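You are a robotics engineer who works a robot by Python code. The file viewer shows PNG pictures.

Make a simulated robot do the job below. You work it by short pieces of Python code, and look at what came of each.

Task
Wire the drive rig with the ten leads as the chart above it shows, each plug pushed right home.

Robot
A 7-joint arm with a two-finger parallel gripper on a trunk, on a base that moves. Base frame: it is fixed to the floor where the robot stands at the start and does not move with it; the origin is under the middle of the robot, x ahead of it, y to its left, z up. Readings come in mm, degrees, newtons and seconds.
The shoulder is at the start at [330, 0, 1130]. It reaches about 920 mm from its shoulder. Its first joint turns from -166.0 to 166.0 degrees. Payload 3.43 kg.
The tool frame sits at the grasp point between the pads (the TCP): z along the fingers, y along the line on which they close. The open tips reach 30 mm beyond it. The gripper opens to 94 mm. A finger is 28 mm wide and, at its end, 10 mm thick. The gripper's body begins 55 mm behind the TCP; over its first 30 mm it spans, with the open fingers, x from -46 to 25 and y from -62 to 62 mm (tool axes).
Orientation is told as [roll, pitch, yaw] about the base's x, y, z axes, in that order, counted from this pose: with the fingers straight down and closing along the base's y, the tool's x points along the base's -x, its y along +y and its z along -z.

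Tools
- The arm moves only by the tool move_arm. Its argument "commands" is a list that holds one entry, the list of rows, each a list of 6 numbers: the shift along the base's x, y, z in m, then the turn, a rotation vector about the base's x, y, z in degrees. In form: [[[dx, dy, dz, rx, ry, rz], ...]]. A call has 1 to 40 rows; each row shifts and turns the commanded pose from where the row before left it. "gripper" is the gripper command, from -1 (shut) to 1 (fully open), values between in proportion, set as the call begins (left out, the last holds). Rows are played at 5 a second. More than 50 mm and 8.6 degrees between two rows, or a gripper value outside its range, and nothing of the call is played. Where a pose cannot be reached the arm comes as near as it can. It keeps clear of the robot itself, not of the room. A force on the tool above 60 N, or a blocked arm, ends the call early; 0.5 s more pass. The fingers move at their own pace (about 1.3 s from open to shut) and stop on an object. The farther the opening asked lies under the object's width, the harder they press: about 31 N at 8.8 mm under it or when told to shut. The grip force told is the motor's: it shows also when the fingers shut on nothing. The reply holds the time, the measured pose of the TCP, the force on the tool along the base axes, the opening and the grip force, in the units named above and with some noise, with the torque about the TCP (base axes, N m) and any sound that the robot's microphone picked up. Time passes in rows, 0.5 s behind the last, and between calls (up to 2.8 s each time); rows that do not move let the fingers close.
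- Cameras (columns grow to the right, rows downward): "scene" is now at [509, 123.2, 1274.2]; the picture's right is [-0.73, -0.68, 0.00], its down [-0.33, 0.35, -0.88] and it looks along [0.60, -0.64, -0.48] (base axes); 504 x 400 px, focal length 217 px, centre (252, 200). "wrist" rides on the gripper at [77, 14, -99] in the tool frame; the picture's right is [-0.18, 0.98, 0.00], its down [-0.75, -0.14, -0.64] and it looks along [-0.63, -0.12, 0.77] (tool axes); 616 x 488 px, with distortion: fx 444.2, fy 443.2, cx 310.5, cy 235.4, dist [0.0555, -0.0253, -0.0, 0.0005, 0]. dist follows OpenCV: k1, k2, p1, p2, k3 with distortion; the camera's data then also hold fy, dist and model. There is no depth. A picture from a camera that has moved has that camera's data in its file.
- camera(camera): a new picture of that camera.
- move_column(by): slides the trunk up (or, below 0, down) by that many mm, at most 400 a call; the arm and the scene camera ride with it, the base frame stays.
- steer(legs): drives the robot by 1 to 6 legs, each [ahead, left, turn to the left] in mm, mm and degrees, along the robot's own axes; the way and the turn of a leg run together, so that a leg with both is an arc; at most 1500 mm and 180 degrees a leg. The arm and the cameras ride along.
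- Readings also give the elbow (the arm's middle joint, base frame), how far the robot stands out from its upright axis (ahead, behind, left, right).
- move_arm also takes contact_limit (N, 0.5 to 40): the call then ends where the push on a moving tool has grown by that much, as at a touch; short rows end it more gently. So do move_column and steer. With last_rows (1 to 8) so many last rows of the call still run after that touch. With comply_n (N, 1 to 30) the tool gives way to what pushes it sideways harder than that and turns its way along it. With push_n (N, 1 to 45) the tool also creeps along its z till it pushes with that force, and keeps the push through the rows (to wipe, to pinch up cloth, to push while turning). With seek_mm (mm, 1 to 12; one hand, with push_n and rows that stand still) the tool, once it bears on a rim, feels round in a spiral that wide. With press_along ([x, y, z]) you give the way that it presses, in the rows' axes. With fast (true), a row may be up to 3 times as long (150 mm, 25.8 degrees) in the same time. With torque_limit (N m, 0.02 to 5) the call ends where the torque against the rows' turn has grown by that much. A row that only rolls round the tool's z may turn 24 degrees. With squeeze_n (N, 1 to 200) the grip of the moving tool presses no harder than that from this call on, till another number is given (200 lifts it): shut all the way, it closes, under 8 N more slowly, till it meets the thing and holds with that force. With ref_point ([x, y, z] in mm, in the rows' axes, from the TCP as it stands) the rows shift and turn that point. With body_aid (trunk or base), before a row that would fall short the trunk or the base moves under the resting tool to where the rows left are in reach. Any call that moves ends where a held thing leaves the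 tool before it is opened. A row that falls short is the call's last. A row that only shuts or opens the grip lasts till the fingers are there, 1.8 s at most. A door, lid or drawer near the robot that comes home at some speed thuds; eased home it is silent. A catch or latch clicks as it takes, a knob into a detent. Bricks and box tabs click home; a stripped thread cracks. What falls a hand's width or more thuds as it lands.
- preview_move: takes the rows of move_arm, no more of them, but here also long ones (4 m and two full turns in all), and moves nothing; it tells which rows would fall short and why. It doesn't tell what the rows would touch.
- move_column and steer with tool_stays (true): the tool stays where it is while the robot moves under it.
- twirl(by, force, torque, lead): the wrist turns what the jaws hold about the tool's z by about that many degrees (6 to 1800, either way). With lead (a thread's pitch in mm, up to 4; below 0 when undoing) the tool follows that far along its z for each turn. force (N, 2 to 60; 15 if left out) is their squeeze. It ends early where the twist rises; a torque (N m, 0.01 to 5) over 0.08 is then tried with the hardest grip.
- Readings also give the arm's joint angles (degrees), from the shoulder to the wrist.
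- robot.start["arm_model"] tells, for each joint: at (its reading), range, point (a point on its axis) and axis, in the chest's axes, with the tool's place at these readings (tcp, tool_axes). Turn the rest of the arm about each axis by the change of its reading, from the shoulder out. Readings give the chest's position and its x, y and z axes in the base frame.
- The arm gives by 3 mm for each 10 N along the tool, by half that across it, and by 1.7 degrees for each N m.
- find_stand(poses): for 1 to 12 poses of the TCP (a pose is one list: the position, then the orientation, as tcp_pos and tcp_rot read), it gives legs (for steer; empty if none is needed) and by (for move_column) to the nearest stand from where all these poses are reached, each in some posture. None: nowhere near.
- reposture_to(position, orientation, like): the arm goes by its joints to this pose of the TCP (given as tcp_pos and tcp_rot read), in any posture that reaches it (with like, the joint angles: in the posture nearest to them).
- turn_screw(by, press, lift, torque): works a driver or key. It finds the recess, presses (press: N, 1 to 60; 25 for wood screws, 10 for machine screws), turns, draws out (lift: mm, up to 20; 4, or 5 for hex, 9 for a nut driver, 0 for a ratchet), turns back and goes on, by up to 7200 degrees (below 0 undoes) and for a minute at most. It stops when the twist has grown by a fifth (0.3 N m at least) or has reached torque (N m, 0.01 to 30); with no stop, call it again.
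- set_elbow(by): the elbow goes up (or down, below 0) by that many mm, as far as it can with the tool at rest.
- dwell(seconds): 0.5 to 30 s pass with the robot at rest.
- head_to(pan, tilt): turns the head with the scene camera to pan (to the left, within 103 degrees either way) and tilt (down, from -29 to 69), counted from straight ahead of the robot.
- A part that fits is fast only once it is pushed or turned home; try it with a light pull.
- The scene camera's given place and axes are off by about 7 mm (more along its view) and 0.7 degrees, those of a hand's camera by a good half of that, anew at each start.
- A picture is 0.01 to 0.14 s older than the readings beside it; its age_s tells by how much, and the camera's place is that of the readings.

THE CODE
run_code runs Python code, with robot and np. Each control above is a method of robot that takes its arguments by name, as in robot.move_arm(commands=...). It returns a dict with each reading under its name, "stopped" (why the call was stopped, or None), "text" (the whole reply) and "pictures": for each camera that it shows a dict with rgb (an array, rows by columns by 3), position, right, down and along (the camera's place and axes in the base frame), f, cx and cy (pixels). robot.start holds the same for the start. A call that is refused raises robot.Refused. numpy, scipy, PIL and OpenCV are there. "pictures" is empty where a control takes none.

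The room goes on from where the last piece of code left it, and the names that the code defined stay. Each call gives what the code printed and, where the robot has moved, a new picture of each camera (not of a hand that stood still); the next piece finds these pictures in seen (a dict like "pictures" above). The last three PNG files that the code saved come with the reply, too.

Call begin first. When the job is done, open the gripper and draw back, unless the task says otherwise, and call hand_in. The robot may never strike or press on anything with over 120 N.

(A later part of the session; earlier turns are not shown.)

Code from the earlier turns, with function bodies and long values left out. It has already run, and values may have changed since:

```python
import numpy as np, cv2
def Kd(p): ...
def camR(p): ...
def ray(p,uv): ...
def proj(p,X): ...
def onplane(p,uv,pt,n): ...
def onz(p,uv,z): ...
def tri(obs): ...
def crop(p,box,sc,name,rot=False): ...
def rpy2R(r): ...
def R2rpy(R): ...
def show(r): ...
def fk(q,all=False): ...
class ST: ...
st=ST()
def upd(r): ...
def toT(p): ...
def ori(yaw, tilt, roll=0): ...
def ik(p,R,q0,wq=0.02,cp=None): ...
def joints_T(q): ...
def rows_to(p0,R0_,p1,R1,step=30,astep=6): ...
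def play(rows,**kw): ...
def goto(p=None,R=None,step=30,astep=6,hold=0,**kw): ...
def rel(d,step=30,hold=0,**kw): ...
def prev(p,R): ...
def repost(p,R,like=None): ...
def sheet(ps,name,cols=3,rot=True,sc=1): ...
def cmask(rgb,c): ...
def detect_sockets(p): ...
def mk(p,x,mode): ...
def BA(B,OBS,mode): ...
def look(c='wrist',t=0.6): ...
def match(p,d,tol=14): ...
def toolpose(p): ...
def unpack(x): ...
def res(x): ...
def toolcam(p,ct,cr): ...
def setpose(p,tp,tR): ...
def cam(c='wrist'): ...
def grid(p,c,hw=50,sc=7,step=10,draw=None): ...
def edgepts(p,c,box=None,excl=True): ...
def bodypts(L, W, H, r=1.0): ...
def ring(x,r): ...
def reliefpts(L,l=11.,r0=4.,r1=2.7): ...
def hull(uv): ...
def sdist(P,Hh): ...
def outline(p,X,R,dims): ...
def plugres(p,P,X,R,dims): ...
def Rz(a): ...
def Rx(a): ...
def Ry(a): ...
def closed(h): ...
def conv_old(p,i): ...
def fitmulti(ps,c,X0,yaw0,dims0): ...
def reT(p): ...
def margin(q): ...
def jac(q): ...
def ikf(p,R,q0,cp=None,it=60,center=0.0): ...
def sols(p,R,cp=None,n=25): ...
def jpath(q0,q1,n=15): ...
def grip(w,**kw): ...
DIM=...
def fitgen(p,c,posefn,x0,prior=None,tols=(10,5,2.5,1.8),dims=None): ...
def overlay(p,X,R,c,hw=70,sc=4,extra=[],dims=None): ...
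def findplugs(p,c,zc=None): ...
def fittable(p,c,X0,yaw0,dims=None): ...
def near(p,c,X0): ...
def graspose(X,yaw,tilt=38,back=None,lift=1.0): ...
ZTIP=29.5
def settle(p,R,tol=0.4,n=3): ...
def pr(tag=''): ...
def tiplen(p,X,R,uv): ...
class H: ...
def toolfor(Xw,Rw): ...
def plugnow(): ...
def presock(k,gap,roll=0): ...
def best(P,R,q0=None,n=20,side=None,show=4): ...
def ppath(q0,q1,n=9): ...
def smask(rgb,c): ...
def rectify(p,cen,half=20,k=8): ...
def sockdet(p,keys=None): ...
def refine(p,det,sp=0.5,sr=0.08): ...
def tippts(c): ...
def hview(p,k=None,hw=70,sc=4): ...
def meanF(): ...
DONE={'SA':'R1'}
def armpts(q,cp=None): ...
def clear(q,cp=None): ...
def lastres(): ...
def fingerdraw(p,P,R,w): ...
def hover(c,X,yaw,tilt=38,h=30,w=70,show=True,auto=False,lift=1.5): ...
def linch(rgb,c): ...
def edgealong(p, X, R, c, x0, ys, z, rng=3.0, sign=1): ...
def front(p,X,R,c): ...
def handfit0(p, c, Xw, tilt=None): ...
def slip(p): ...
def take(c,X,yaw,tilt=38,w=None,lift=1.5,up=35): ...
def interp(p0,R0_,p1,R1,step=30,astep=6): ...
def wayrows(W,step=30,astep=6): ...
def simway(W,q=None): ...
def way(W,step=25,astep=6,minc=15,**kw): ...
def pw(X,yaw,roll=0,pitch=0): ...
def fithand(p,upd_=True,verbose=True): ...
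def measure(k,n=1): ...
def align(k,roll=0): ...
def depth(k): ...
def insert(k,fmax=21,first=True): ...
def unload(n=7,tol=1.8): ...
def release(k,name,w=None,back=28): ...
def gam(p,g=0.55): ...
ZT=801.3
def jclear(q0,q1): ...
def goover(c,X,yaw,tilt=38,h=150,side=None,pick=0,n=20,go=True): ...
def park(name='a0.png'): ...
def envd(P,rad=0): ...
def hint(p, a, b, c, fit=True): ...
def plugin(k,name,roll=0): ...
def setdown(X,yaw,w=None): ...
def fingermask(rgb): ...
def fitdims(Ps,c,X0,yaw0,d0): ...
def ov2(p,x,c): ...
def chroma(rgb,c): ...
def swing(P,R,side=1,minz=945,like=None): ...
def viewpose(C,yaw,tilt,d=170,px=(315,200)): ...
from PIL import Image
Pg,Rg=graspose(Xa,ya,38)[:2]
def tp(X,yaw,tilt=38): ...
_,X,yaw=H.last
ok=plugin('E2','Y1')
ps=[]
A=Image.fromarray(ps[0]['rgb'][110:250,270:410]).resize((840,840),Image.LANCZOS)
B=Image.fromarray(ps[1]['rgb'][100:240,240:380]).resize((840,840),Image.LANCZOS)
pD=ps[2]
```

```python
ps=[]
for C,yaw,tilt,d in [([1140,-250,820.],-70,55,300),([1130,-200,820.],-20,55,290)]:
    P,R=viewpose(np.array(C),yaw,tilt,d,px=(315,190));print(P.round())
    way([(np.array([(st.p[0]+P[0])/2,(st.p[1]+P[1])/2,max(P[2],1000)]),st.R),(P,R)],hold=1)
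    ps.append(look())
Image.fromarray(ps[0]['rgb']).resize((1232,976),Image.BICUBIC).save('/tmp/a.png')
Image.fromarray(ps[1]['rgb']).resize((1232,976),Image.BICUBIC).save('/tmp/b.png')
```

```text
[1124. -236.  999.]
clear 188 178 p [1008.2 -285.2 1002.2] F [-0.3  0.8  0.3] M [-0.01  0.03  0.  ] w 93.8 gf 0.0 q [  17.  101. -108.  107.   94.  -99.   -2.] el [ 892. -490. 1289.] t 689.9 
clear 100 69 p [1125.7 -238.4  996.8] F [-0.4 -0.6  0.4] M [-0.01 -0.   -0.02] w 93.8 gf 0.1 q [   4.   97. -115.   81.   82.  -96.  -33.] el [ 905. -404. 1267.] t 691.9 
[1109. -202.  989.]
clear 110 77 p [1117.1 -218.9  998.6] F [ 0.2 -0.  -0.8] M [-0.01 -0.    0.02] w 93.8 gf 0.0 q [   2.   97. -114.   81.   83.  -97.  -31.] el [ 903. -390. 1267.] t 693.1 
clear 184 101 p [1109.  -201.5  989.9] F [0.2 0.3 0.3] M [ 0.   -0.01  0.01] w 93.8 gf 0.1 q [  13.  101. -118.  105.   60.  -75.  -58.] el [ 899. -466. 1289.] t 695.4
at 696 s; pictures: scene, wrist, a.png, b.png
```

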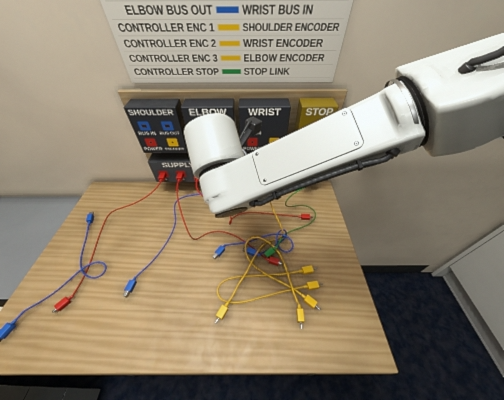

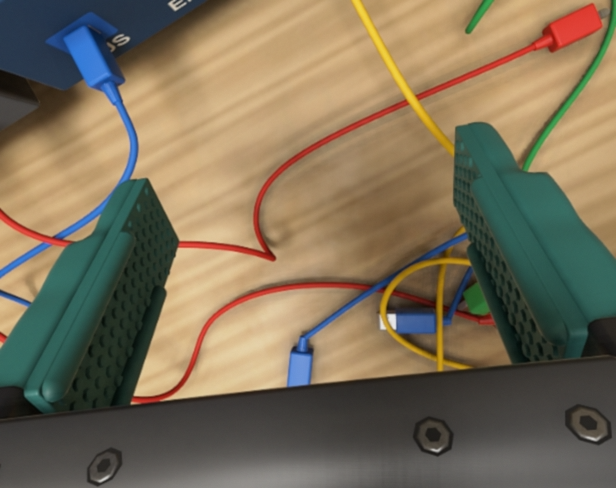

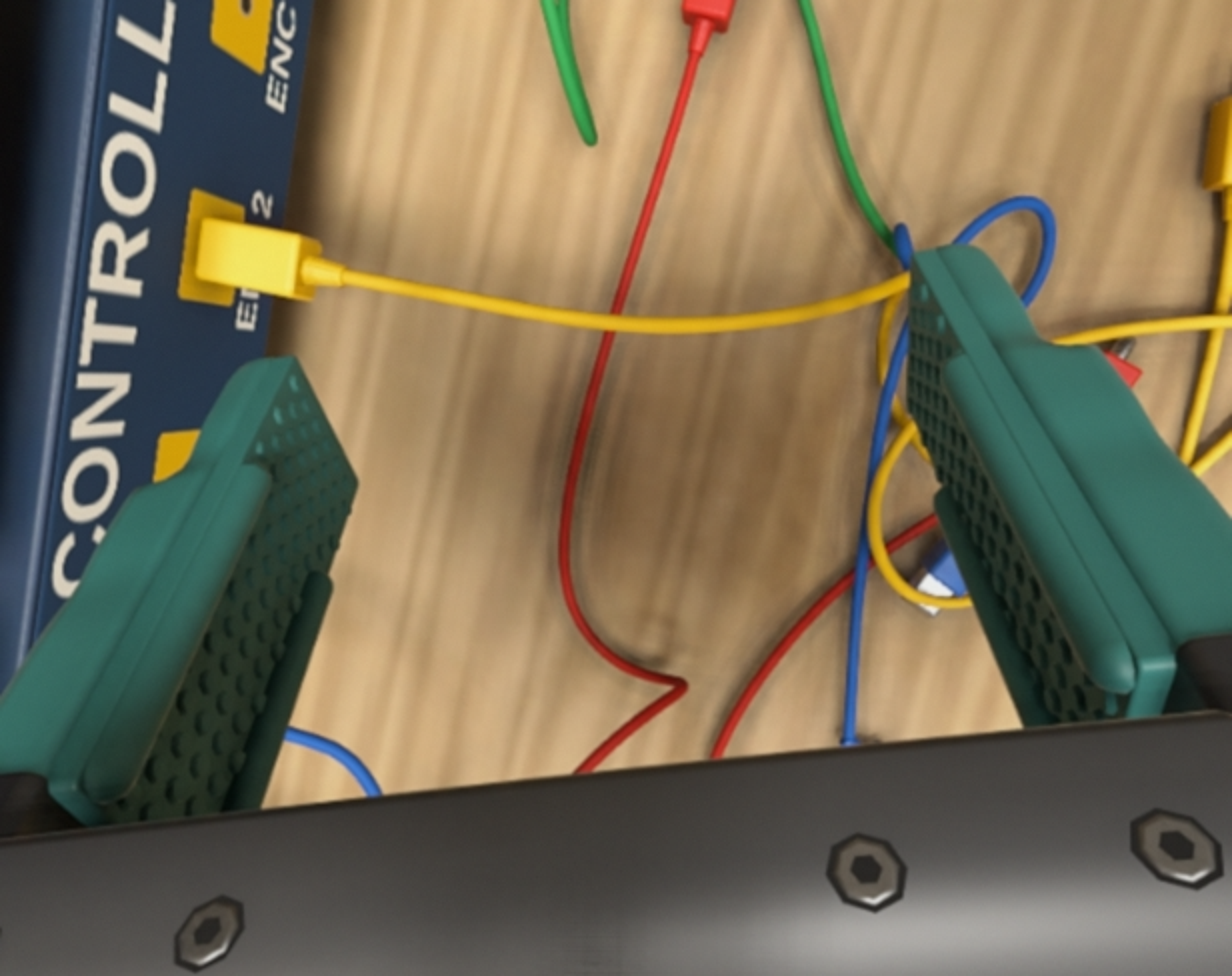

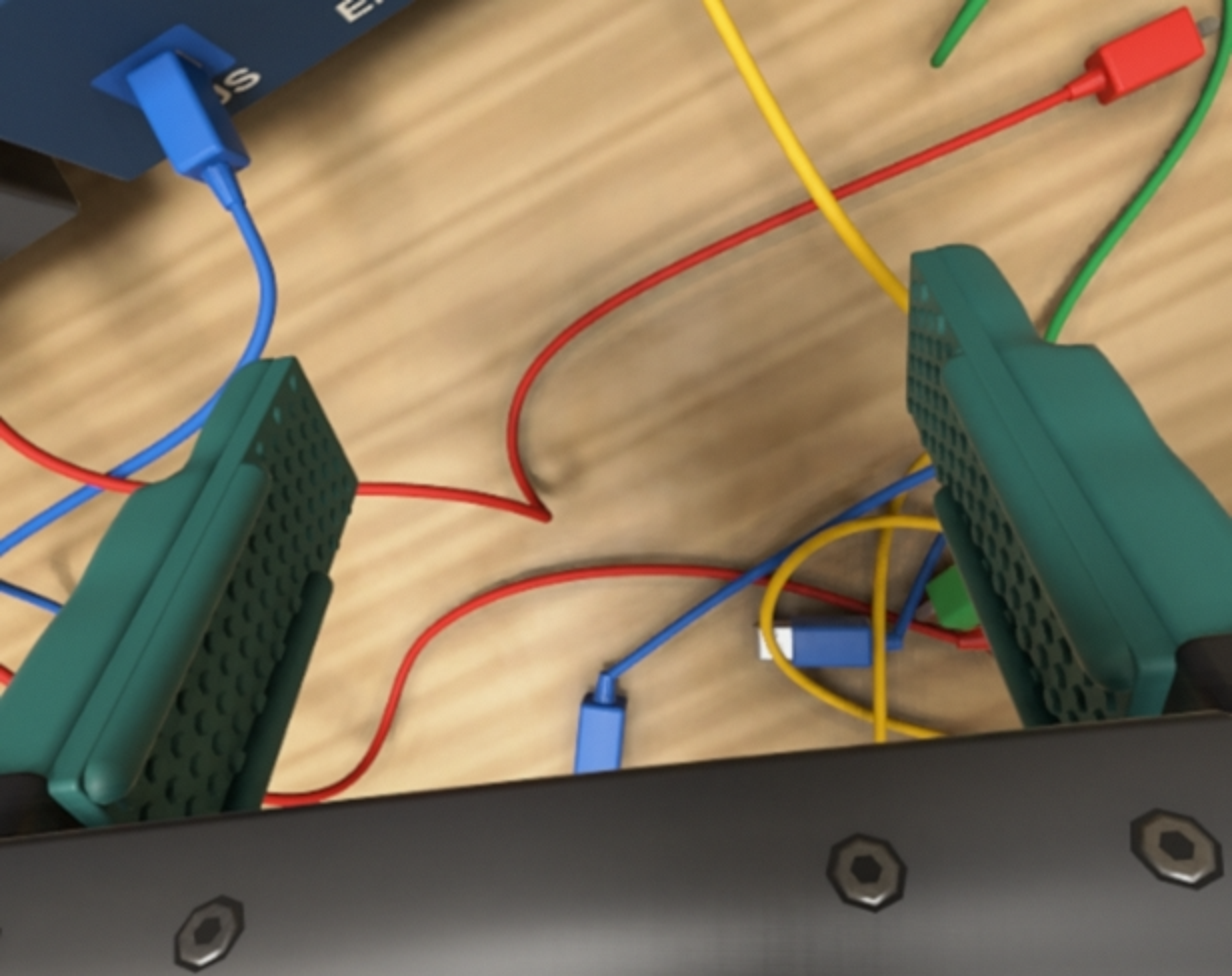

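```python
pa,pb=ps
L=onz(pa,[(352,25),(325,100),(305,165),(290,220),(283,270)],ZT+1.8);print(L.round(1))
def curve3(pa,A,pb,B,n=200):
    # points of polyline A (in pa) triangulated against polyline B (in pb)
    B=np.array(B,float);t=np.linspace(0,len(B)-1,n);Bi=np.c_[np.interp(t,range(len(B)),B[:,0]),np.interp(t,range(len(B)),B[:,1])]
    out=[]
    for a in A:
        zs=np.arange(ZT,1000,1.0);X=np.array([onz(pa,[a],z)[0] for z in zs]);uv=proj(pb,X)
        d=np.linalg.norm(uv[:,None]-Bi[None],axis=2).min(1);i=np.nanargmin(d);out.append(np.r_[X[i],d[i]])
    return np.array(out)
print(curve3(pa,[(305,161),(350,161),(400,155)],pb,[(357,0),(380,45),(405,92),(430,127),(452,150)]).round(1))
```

```text
[[1138.7 -362.9  803.1]
 [1146.8 -312.5  803.1]
 [1151.8 -266.7  803.1]
 [1154.9 -226.6  803.1]
 [1153.  -189.9  803.1]]
[[1142.7 -266.4  881.3    0.1]
 [1119.6 -270.9  878.3    0.1]
 [1090.3 -284.1  819.3   31. ]]
at 696 s; pictures: none, as the robot has not moved
```

```python
def pinchpose(X,yaw,tilt,lift=0.6):
    R=ori(yaw,tilt);t=np.radians(tilt)
    # lowest (rear) corner of the finger end stands 'lift' over the table, middle of the end over X
    P=np.array([X[0],X[1],0.])-R[:,2]*ZTIP
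    P[2]=ZT+lift+ZTIP*np.sin(t)+13.5*abs(np.cos(t))
    return P,R
Xp=np.array([1154.5,-232,803])
P,R=pinchpose(Xp,-72,84)
simway([(P+[-30,0,170],R),(P+[0,0,50],R),(P,R),(P+[-20,10,50],R),(P+[-110,150,50],R),(P+[-130,260,30],R)])
```

```text
sim [1124. -229. 1003.] [  14.   96. -103.   83.   94.  -83.  -39.] clear [86. 60.] err 0.0
  sim [1154. -229.  883.] [   8.   85. -108.   67.   88.  -75.  -46.] clear [34. 30.] err 0.0
  sim [1154. -229.  833.] [   6.   80. -110.   61.   86.  -71.  -48.] clear [34. 18.] err 0.0
  sim [1134. -219.  883.] [   9.   85. -109.   73.   87.  -75.  -42.] clear [45. 25.] err 0.0
  sim [1044.  -79.  883.] [  -3.   85. -108.   78.   86.  -77.  -24.] clear [72. 59.] err 0.0
  sim [1024.   31.  863.] [ -24.   81. -105.   52.   89.  -77.  -30.] clear [159. 112.] err 0.0
   every row is in reach
at 696 s; pictures: scene, wrist
```

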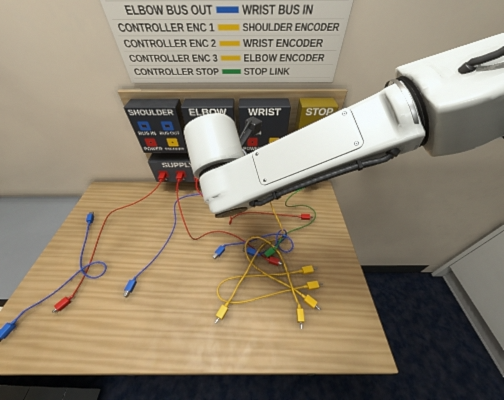

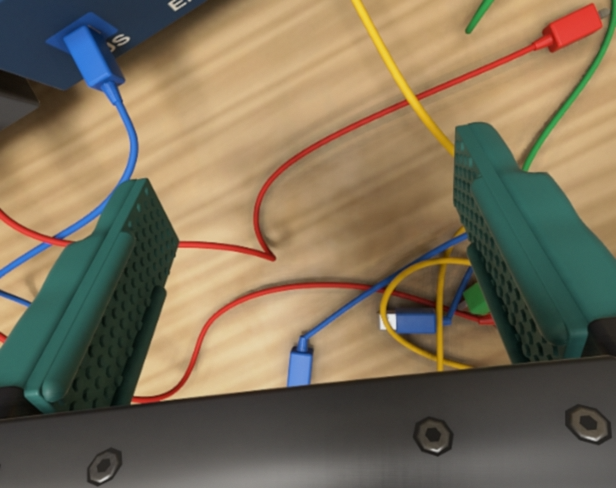

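```python
a=armpts(st.q);print(type(a),[np.shape(x) for x in a] if isinstance(a,(tuple,list)) else a.shape)
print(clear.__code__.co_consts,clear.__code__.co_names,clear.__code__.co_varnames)
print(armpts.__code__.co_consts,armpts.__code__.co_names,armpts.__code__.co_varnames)
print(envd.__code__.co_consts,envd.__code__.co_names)
```

```text
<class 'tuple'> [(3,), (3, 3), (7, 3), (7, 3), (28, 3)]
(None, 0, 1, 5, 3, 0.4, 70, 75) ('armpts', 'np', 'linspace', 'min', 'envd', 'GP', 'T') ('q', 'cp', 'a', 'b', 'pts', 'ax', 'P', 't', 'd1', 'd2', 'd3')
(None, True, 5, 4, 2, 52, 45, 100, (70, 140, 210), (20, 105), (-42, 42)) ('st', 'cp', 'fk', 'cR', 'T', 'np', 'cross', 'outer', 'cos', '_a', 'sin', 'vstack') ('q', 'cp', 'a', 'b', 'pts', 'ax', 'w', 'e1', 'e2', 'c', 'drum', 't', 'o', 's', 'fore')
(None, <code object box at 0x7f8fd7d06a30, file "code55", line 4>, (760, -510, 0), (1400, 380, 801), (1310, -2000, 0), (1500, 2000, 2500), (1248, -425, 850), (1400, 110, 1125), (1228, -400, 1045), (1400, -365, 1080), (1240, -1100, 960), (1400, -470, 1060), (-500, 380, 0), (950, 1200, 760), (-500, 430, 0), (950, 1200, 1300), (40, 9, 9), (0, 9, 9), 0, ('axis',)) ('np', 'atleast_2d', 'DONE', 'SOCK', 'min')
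at 696 s; pictures: none, as the robot has not moved
```

```python
P,R=pinchpose(Xp,-70,84)
way([(P+[-30,0,170],R),(P+[0,0,50],R)],gripper=30/47-1,hold=1)
p=look()
grid(p,proj(p,[Xp])[0],110,4,20,draw=None) if False else None
q_=proj(p,np.array([Xp]))[0];print(q_)
im=p['rgb'].copy()
import cv2
for pts,col in [(d[0],(0,255,0)) for d in fingerdraw(p,P,R,30)]:
    cv2.polylines(im,[np.round(np.array(pts)).astype(np.int32)],False,col,1)
cv2.circle(im,tuple(np.round(q_).astype(int)),2,(0,0,255),-1)
Image.fromarray(im).resize((1232,976),Image.BICUBIC).save('/tmp/a.png')
```

```text
clear 86 60 p [1122.8 -228.9 1002.7] F [-0.1  0.1 -1. ] M [ 0.03 -0.02  0.  ] w 29.3 gf 0.1 q [  15.   96. -103.   84.   94.  -83.  -41.] el [ 900. -469. 1267.] t 698.2 
clear 36 31 p [1152.5 -230.1  881.6] F [ 0.1 -0.4 -0.5] M [-0.01 -0.01  0.01] w 29.3 gf 0.2 q [   8.   86. -109.   69.   88.  -75.  -47.] el [ 904. -434. 1187.] t 699.7 
[303.34 135.2 ]
at 700 s; pictures: scene, wrist, a.png
```

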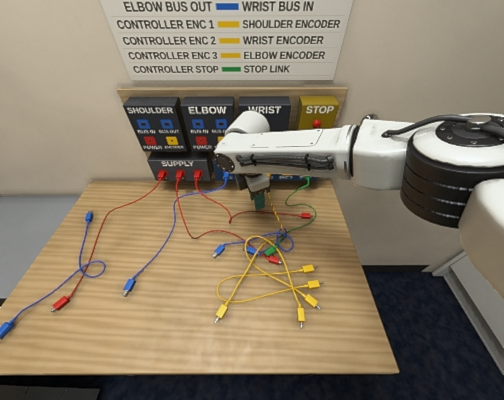

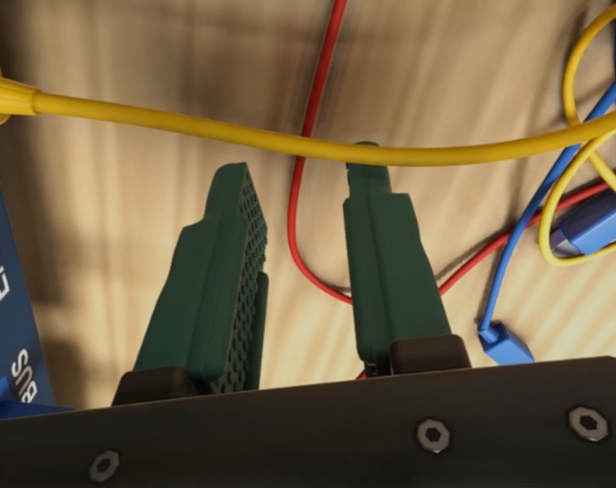

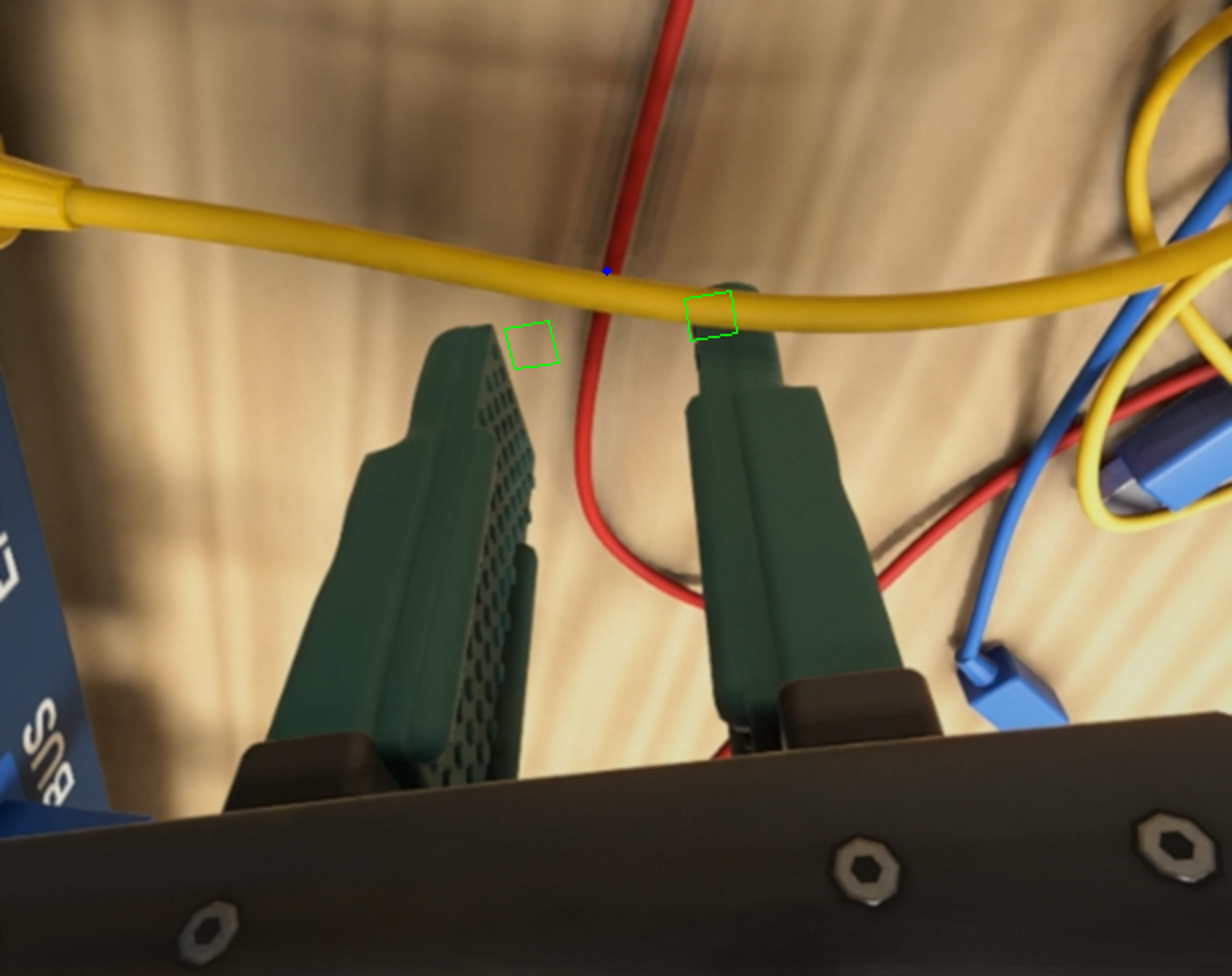

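```python
goto(P+[0,0,8],R,step=10,contact_limit=5);pr()
rel([0,0,-9],step=1.5,contact_limit=3);pr('down')
rel([0,0,0.3])
grip(0,squeeze_n=12);rel([0,0,0],hold=3);pr('shut')
rel([-8,3,25],step=8);p=look();pr()
```

```text
p [1152.9 -227.8  841.8] F [-0.6 -0.1 -0.2] M [ 0.    0.   -0.03] w 29.3 gf 0.0 q [   7.   81. -109.   64.   86.  -72.  -49.] el [ 897. -421. 1160.] t 702.3 
down p [1153.4 -228.3  833.5] F [-0.2  0.7 -0.4] M [0.   0.08 0.  ] w 29.3 gf 0.0 q [   7.   80. -110.   63.   85.  -72.  -49.] el [ 900. -424. 1154.] t 703.8 
shut p [1153.7 -228.8  832.2] F [ 0.   1.1 -0.2] M [-0.   -0.02  0.  ] w 3.3 gf 13.2 q [   6.   80. -109.   63.   85.  -72.  -50.] el [ 900. -419. 1155.] t 707.7 
 p [1146.1 -227.5  860. ] F [ 0.7  0.1 -0.9] M [0.01 0.   0.03] w 3.3 gf 13.2 q [   8.   83. -109.   69.   86.  -73.  -47.] el [ 902. -433. 1171.] t 709.6
at 710 s; pictures: scene, wrist
```

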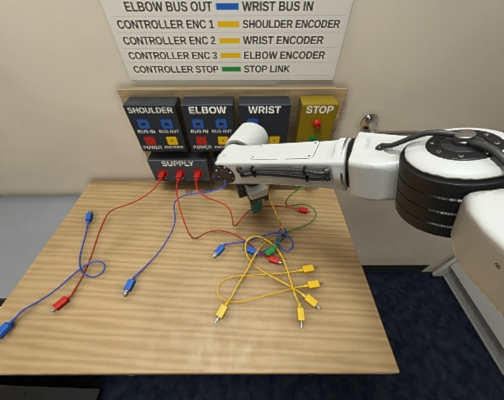

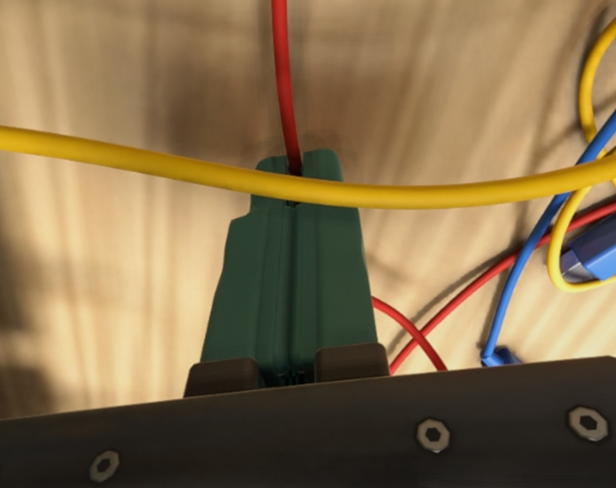

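```python
ps=[]
for Pn in [(1115,-165,878),(1095,-60,885),(1085,45,880)]:
    way([(np.array(Pn,float),ori(-80,80))],step=15,astep=3)
    ps.append(look())
sheet(ps,'/tmp/a.png',cols=3,rot=False)
```

```text
clear 74 51 p [1116.9 -163.2  877.7] F [ 0.4 -0.2  0. ] M [-0.01  0.01 -0.01] w 3.3 gf 13.6 q [   1.   86. -110.   69.   88.  -79.  -30.] el [ 901. -383. 1182.] t 711.1 
clear 96 68 p [1093.2  -58.3  883.5] F [-0.  -0.9 -0.3] M [-0.03  0.02 -0.01] w 3.3 gf 13.9 q [ -15.   83. -106.   52.   90.  -81.  -30.] el [ 876. -282. 1177.] t 713.6 
NOT PLAYED would fall short: row 2, 3 (row 2: the arm is stretched; short by 26.0 mm and 0.0 degrees; no clear posture reaches the last pose from here; it does with the base 71.0 mm ahead and 71.0 to the left; it does with the tool turned by [17.0, -24.0, 4.0] degrees about the base axes; with body_aid the robot looks for a place from which the rows are in reach)
at 715 s; pictures: scene, wrist, a.png
```

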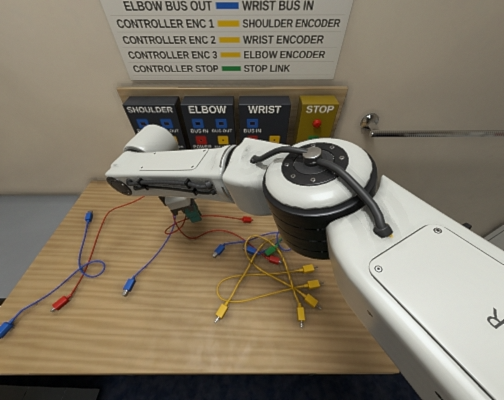

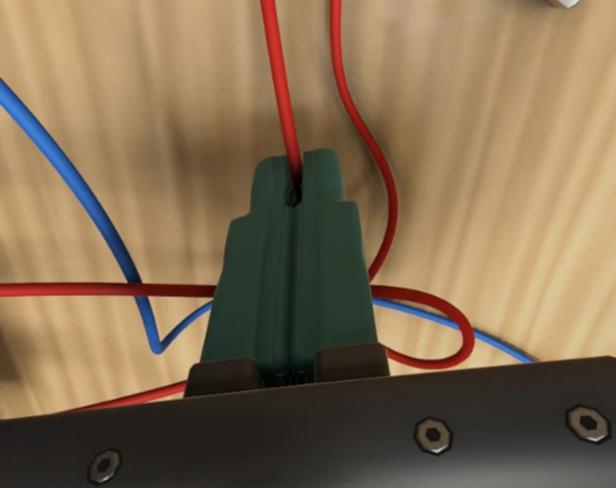

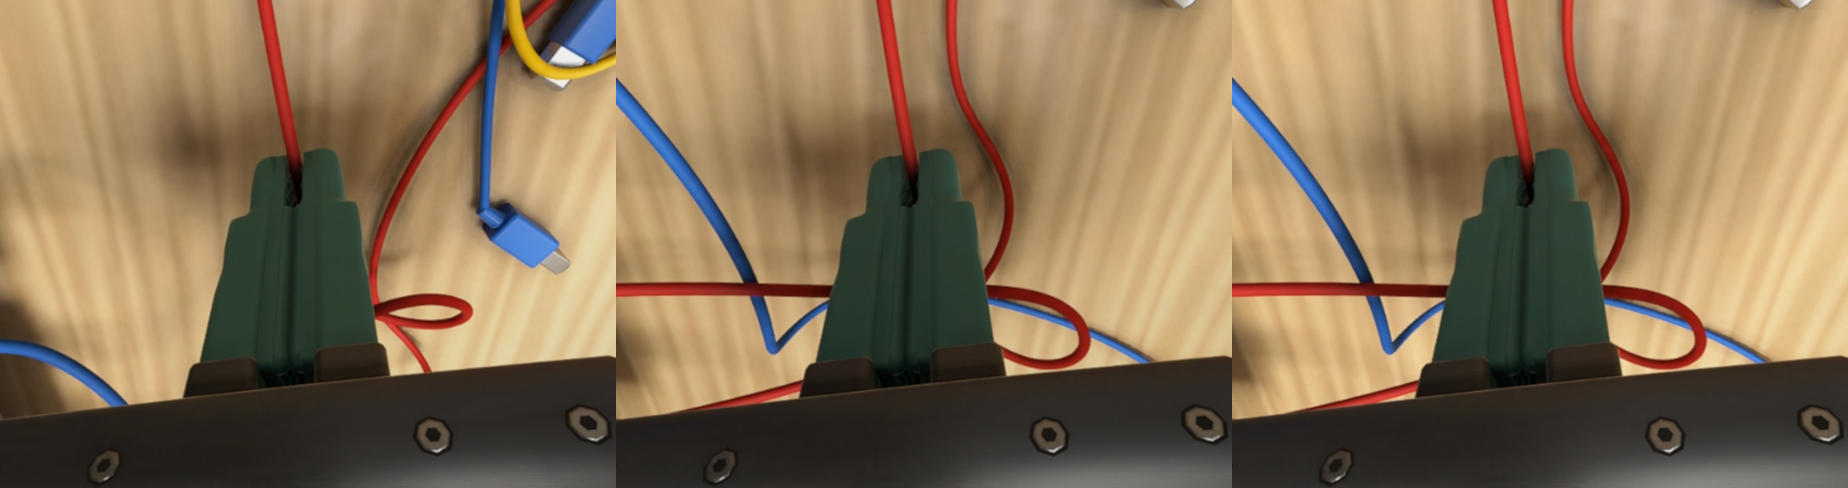

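```python
ok=way([(np.array([1060,25,885.]),ori(-50,75))],step=15,astep=3)
if ok:
    rel([0,0,-20],step=8,contact_limit=3)
    grip(30,squeeze_n=200)
    rel([-10,0,70],step=20)
    P,R=viewpose(np.array([1090,-110,810.]),-10,55,330,px=(315,190))
    way([(P,R)],gripper=1,hold=1);p=look()
```

```text
clear 158 104 p [1061.8   23.5  885.6] F [1.3 0.7 0.5] M [-0.03 -0.01 -0.02] w 3.3 gf 13.0 q [ -29.   82. -108.   42.   85.  -81.  -55.] el [ 834. -204. 1170.] t 717.6 
clear 232 141 p [1069.9 -117.7 1017.6] F [-0.4 -1.  -0.1] M [-0.01 -0.   -0.02] w 93.9 gf 0.1 q [   5.  105. -116.  107.   64.  -75.  -60.] el [ 900. -416. 1307.] t 723.3
at 724 s; pictures: scene, wrist
```

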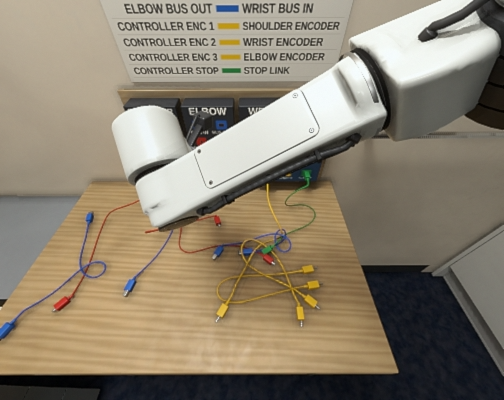

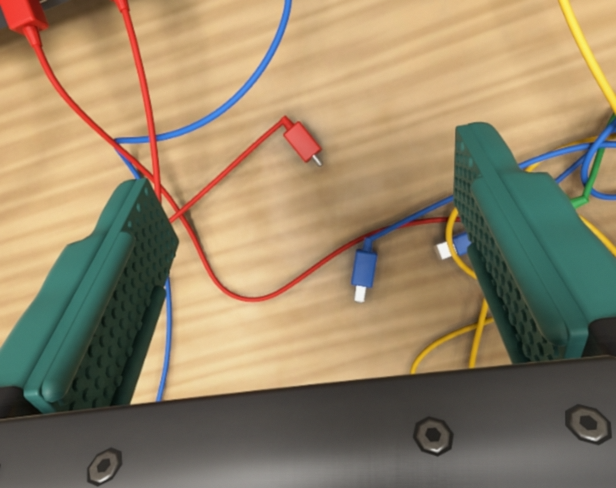

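```python
DIM0={k:list(v) for k,v in DIM.items()}
def side(c,on):
    d=DIM0[c];DIM[c]=[d[0],d[2],d[1]] if on else list(d)
for on in (False,True):
    side('y',on);X,yaw=hint(pD,(360,211),(406,208),'y')
Pg,Rg=graspose(X,yaw,38)[:2]
best(Pg,Rg);best(Pg+[0,0,140],Rg);print(st.q.round())
Pg,Rg=graspose(X,yaw,44)[:2]
best(Pg,Rg)
```

```text
hint [ 847.7 -321.9  807.4] 175.3 26.8
fit [ 848.2 -321.2  807.4] 174.1 1.0 139
hint [ 847.8 -322.2  809. ] 175.3 26.6
Traceback (most recent call last):
  File "code114", line 5, in <module>
    side('y',on);X,yaw=hint(pD,(360,211),(406,208),'y')
                       ~~~~^^^^^^^^^^^^^^^^^^^^^^^^^^^^
  File "code56", line 7, in hint
    X2,yaw2,e,n=fittable(p,c,X,yaw);print('fit',X2.round(1),round(yaw2,1),round(e,2),n)
                ~~~~~~~~^^^^^^^^^^^
IndexError: list index out of range
at 724 s; pictures: none, as the robot has not moved
```

```python
print(DIM0)
def side(c,on):
    d=list(DIM0[c])
    if on: d[1],d[2]=d[2],d[1]
    DIM[c]=d
for on in (False,True):
    side('y',on);X,yaw=hint(pD,(360,211),(406,208),'y')
Pg,Rg=graspose(X,yaw,38)[:2]
best(Pg,Rg);best(Pg+[0,0,140],Rg);print(st.q.round())
Pg,Rg=graspose(X,yaw,44)[:2]
best(Pg,Rg)
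```

```text
{'r': [26, 15.6, 11, 10, 3.8, 2.5], 'b': [25.3, 15, 15, 10, 3.8, 2.5], 'y': [25.8, 15.4, 12.2, 10, 3.8, 2.5], 'g': [25.6, 15.2, 12.2, 10, 3.8, 2.5]}
hint [ 847.7 -321.9  807.4] 175.3 26.8
fit [ 848.2 -321.2  807.4] 174.1 1.0 139
hint [ 847.8 -322.2  809. ] 175.3 26.6
fit [ 848.4 -322.4  809. ] 176.6 0.64 169
[  29.   78. -115.   91.  125.  -89.   60.] 110 [89. 28.]
[  29.   78. -114.   91.  125.  -89.   60.] 112 [89. 28.]
[  30.   74. -121.   70.  -59.   94. -140.] 230 [67. 28.]
[  30.   74. -121.   70.  -59.   94. -140.] 230 [67. 28.]
[  34.   91. -105.  103.  137.  -94.   68.] 147 [121. 168.]
[  34.   91. -105.  103.  137.  -94.   68.] 147 [121. 168.]
[  33.   90. -118.   86.  -47.   95. -133.] 190 [102. 168.]
[  33.   90. -118.   86.  -47.   95. -133.] 190 [102. 168.]
[   5.  105. -116.  107.   64.  -75.  -60.]
[  31.   80. -115.   98.  120.  -84.   63.] 98 [107.  37.]
[  32.   80. -114.   98.  120.  -85.   64.] 99 [107.  37.]
[  32.   74. -118.   75.  -64.   91. -136.] 173 [85. 37.]
[  32.   74. -118.   75.  -65.   91. -136.] 175 [85. 37.]
at 724 s; pictures: none, as the robot has not moved
```

```python
Pg,Rg=graspose(X,yaw,38)[:2]
W=[(np.array([1060,-170,1030.]),ori(30,25)),(np.array([1030,-200,1030.]),ori(55,5)),(np.array([990,-230,1030.]),ori(85,8)),(np.array([930,-280,1010.]),ori(130,35)),(Pg+[0,0,130],Rg)]
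simway(W)
```

```text
sim [1060. -170. 1030.] [  28.  100. -128.  120.   -5.  -55.  -60.] clear [210. 150.] err 0.0
  sim [1030. -200. 1030.] [  51.   72. -113.  108.  -72.  -13.  -40.] clear [150. 186.] err 0.0
  sim [ 990. -230. 1030.] [ 57.  48. -89.  99. -58.  48. -74.] clear [120. 186.] err 0.0
  sim [ 930. -280. 1010.] [ 46.  70. -92.  89. -55.  85. -89.] clear [121. 156.] err 0.0
  sim [ 883. -325.  961.] [  36.   77. -104.   83.  -59.  106. -125.] clear [ 94. 151.] err 0.0
   every row is in reach
at 724 s; pictures: scene, wrist
```

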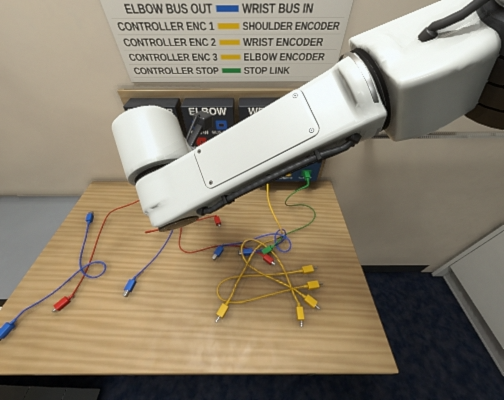

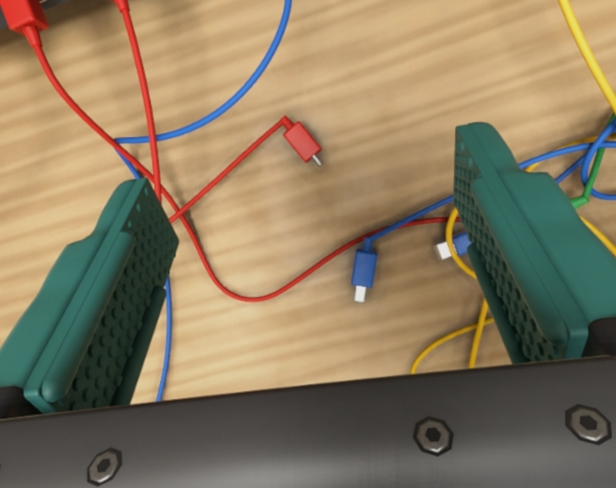

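```python
Pg,Rg=graspose(X,yaw,44)[:2]
W[-1]=(Pg+[0,0,130],Rg)
way(W,astep=5)
r_=hover('y',X,yaw,44,h=35,w=50)
```

```text
clear 209 192 p [1058.6 -171.4 1030.1] F [-0.3 -0.3 -0.2] M [ 0.01 -0.02 -0.01] w 93.9 gf 0.1 q [  28.   99. -128.  121.   -6.  -55.  -61.] el [ 873. -565. 1273.] t 726.5 
clear 148 185 p [1033.6 -199.5 1030.4] F [-0.   0.3  0.2] M [-0.01 -0.01  0.  ] w 93.9 gf 0.0 q [  51.   71. -112.  107.  -70.  -13.  -43.] el [ 782. -665. 1100.] t 728.6 
clear 134 192 p [ 988.  -230.8 1032.8] F [-0.4  0.3 -0.8] M [0. 0. 0.] w 93.9 gf 0.1 q [ 58.  50. -91. 100. -56.  46. -75.] el [ 713. -637.  991.] t 730.4 
clear 120 155 p [ 930.3 -279.9 1009.3] F [ 0.1 -0.1 -0.2] M [0. 0. 0.] w 93.9 gf 0.1 q [ 46.  70. -94.  89. -54.  84. -90.] el [ 804. -642. 1109.] t 732.9 
clear 106 164 p [ 881.  -322.7  962.1] F [-0.5  0.  -0.6] M [0.01 0.03 0.02] w 93.9 gf 0.1 q [  37.   80. -105.   88.  -62.  101. -124.] el [ 848. -603. 1154.] t 735.3 
plug [ 851.2 -321.9  809. ] 178.4 0.97 193
at 737 s; pictures: scene, wrist, a0.png
```

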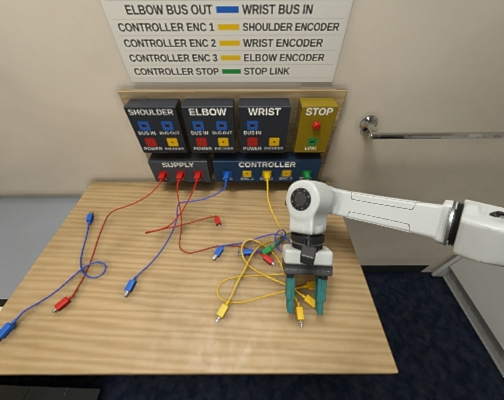

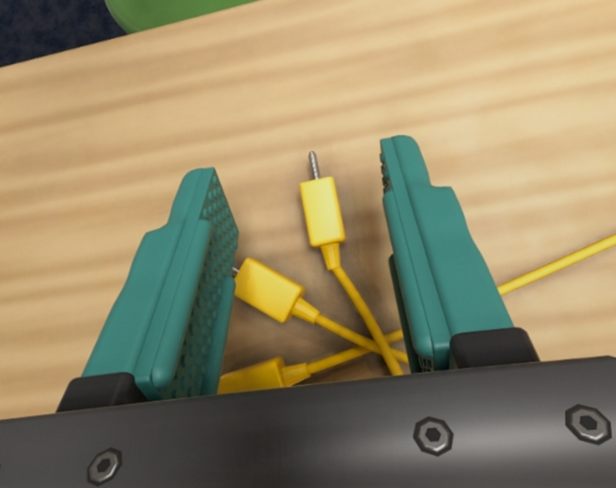

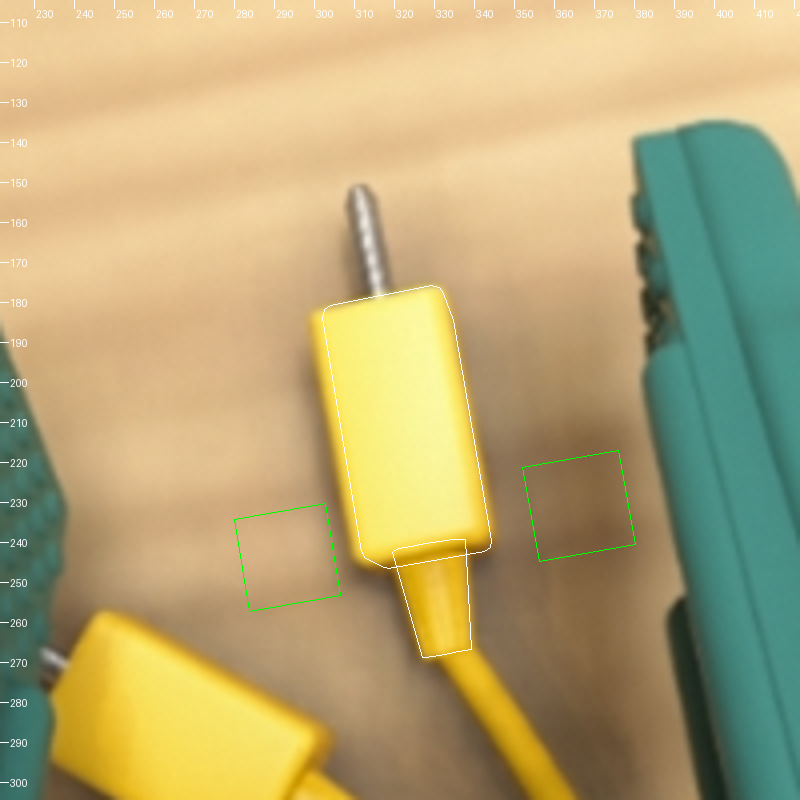

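```python
p,X,yaw=H.last
for w_ in (12.2,12.7,13.2):
    DIM['y'][1]=w_;print(w_,fittable(p,'y',X,yaw))
DIM['y'][1]=13.0
X,yaw,e,n=fittable(p,'y',X,yaw)
r_=take('y',X,yaw,44);print(H.X.round(1))
```

```text
12.2 (array([ 851.17, -321.92,  809.  ]), np.float64(178.39502115067748), 0.9699160524058856, 193)
12.7 (array([ 851.15, -322.65,  809.  ]), np.float64(179.44046841902454), 0.9271832573906494, 258)
13.2 (array([ 851.15, -322.69,  809.  ]), np.float64(179.48953293934343), 0.5086241298511639, 258)
plug [ 852.3 -323.4  809. ] 179.9 0.44 229
down p [ 885.  -322.5  833.9] F [0.1 0.1 1.3] M [ 0.04 -0.03  0.02] w 22.2 gf 0.0 q [  32.   70. -112.   74.  -71.   97. -136.] el [ 845. -570. 1095.] t 741.8 
shut p [ 885.2 -322.4  833.6] F [ 0.   0.2 -0.1] M [ 0.   -0.03 -0.01] w 12.9 gf 30.8 q [  32.   70. -112.   74.  -71.   97. -137.] el [ 845. -570. 1096.] t 743.8 
in hand [ 6.07 -0.35 41.07] edge 82
slip -0.05 [ 6.1 -0.4 41.1]
at 746 s; pictures: scene, wrist, a0.png
```

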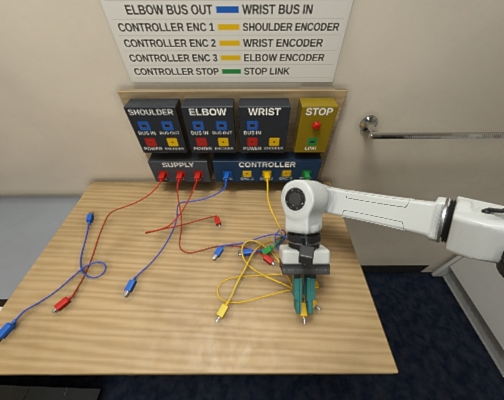

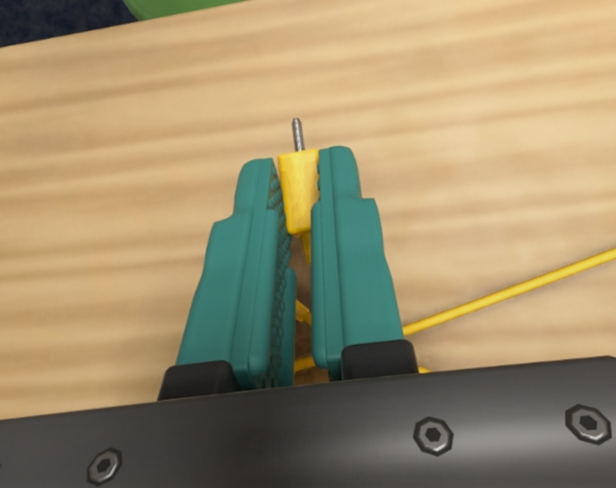

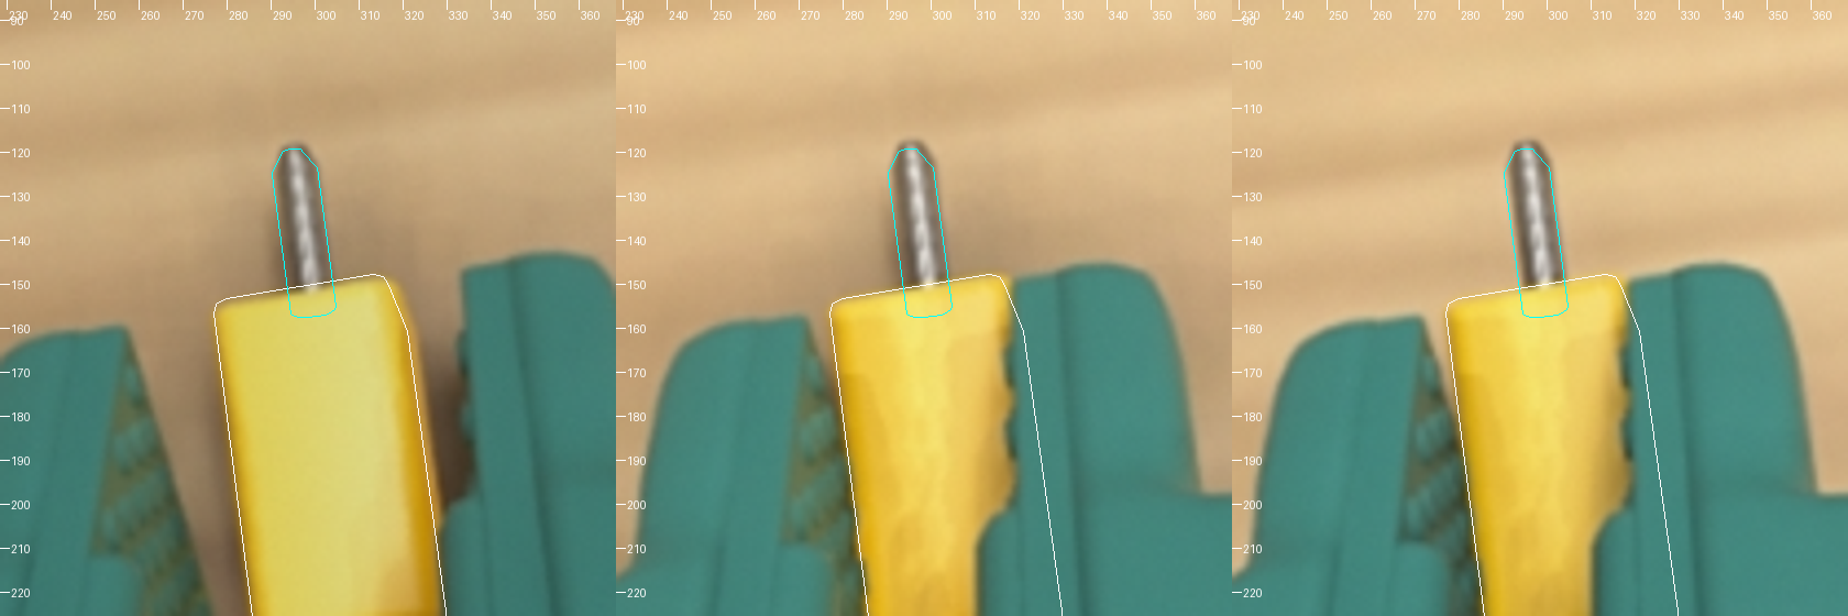

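```python
DIM0['y'][2]=13.0
S=[]
def sc(): 
    s=look('scene',0.5);S.append(s['rgb'][170:350,180:360]);return s
for Xn,yw in [([850,-270,890],165),([860,-190,900],145),([900,-120,920],125)]:
    way([pw(Xn,yw)],step=15,astep=4);sc()
sheet(S,'/tmp/a.png',cols=3,rot=False,sc=3.5)
```

```text
clear 121 115 p [ 883.2 -277.5  913.1] F [ 0.3 -0.8 -0.8] M [0.02 0.02 0.  ] w 12.9 gf 31.2 q [  35.   73. -105.   84.  -64.   93. -116.] el [ 845. -587. 1117.] t 747.0 
clear 139 128 p [ 888.1 -209.1  924.8] F [ 0.4 -0.3 -0.6] M [ 0.   -0.03 -0.02] w 12.9 gf 30.9 q [  34.   71. -103.   88.  -62.   78.  -97.] el [ 849. -580. 1106.] t 749.1 
clear 143 147 p [ 920.8 -149.6  943.4] F [ 0.9 -0.5  0.2] M [-0.02 -0.01 -0.05] w 12.9 gf 31.7 q [  31.   72. -100.   89.  -63.   64.  -78.] el [ 855. -564. 1110.] t 751.5
at 752 s; pictures: scene, wrist, a.png
```

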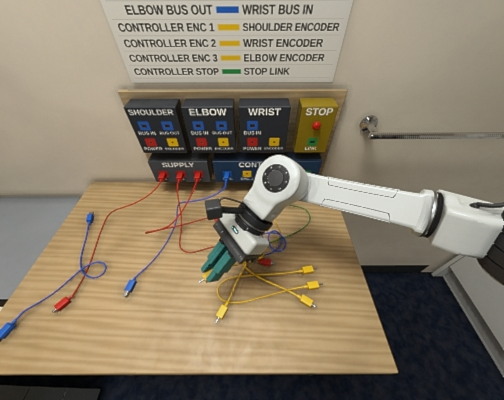

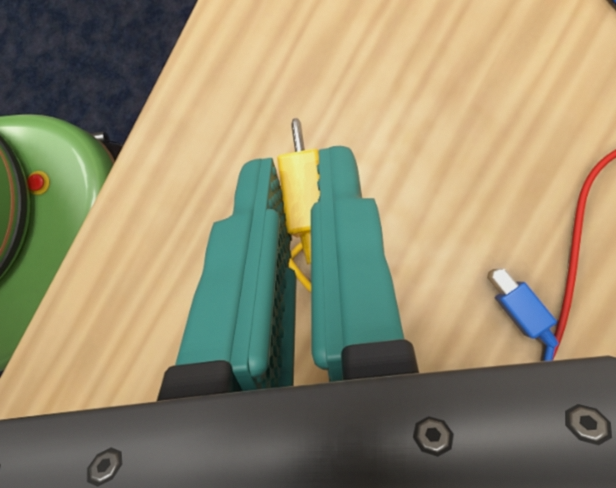

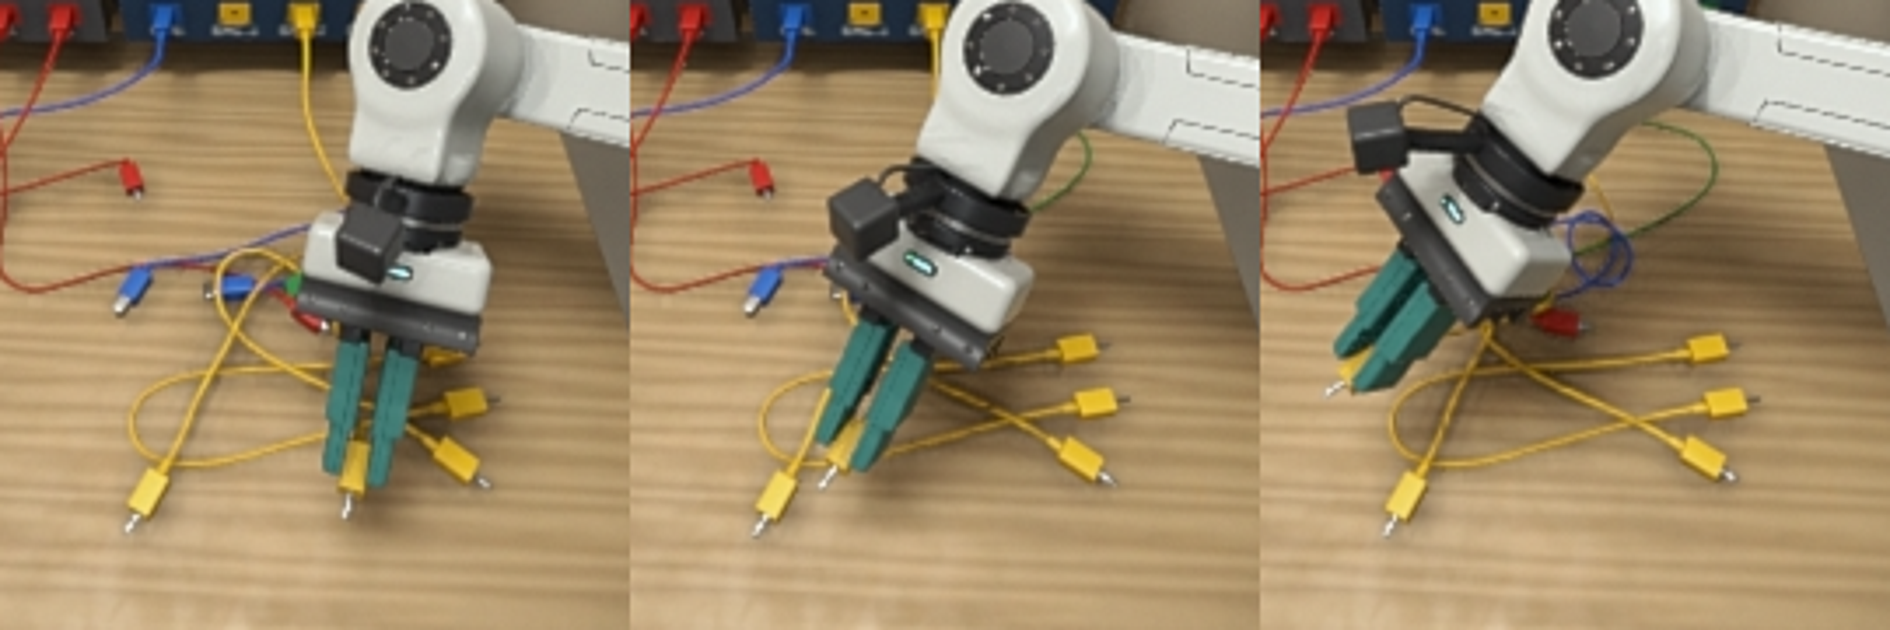

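```python
S=[]
way([pw([950,-60,950],105)],step=15,astep=4);sc()
way([pw([1020,-60,965],90,0,-20)],step=15,astep=4);s=sc()
sheet(S,'/tmp/a.png',cols=2,rot=False,sc=5)
```

```text
clear 148 178 p [959.  -89.9 974.6] F [ 0.3 -0.2 -1. ] M [-0.03 -0.01  0.02] w 12.9 gf 31.3 q [ 26.  75. -98.  89. -68.  50. -56.] el [ 872. -541. 1135.] t 753.7 
clear 141 141 p [1019.4  -99.6  977.4] F [-0.6 -0.7 -0.9] M [ 0.03 -0.01 -0.01] w 12.9 gf 31.0 q [ 32.  61. -91.  84. -64.  40. -65.] el [ 829. -557. 1050.] t 756.1
at 757 s; pictures: scene, wrist, a.png
```

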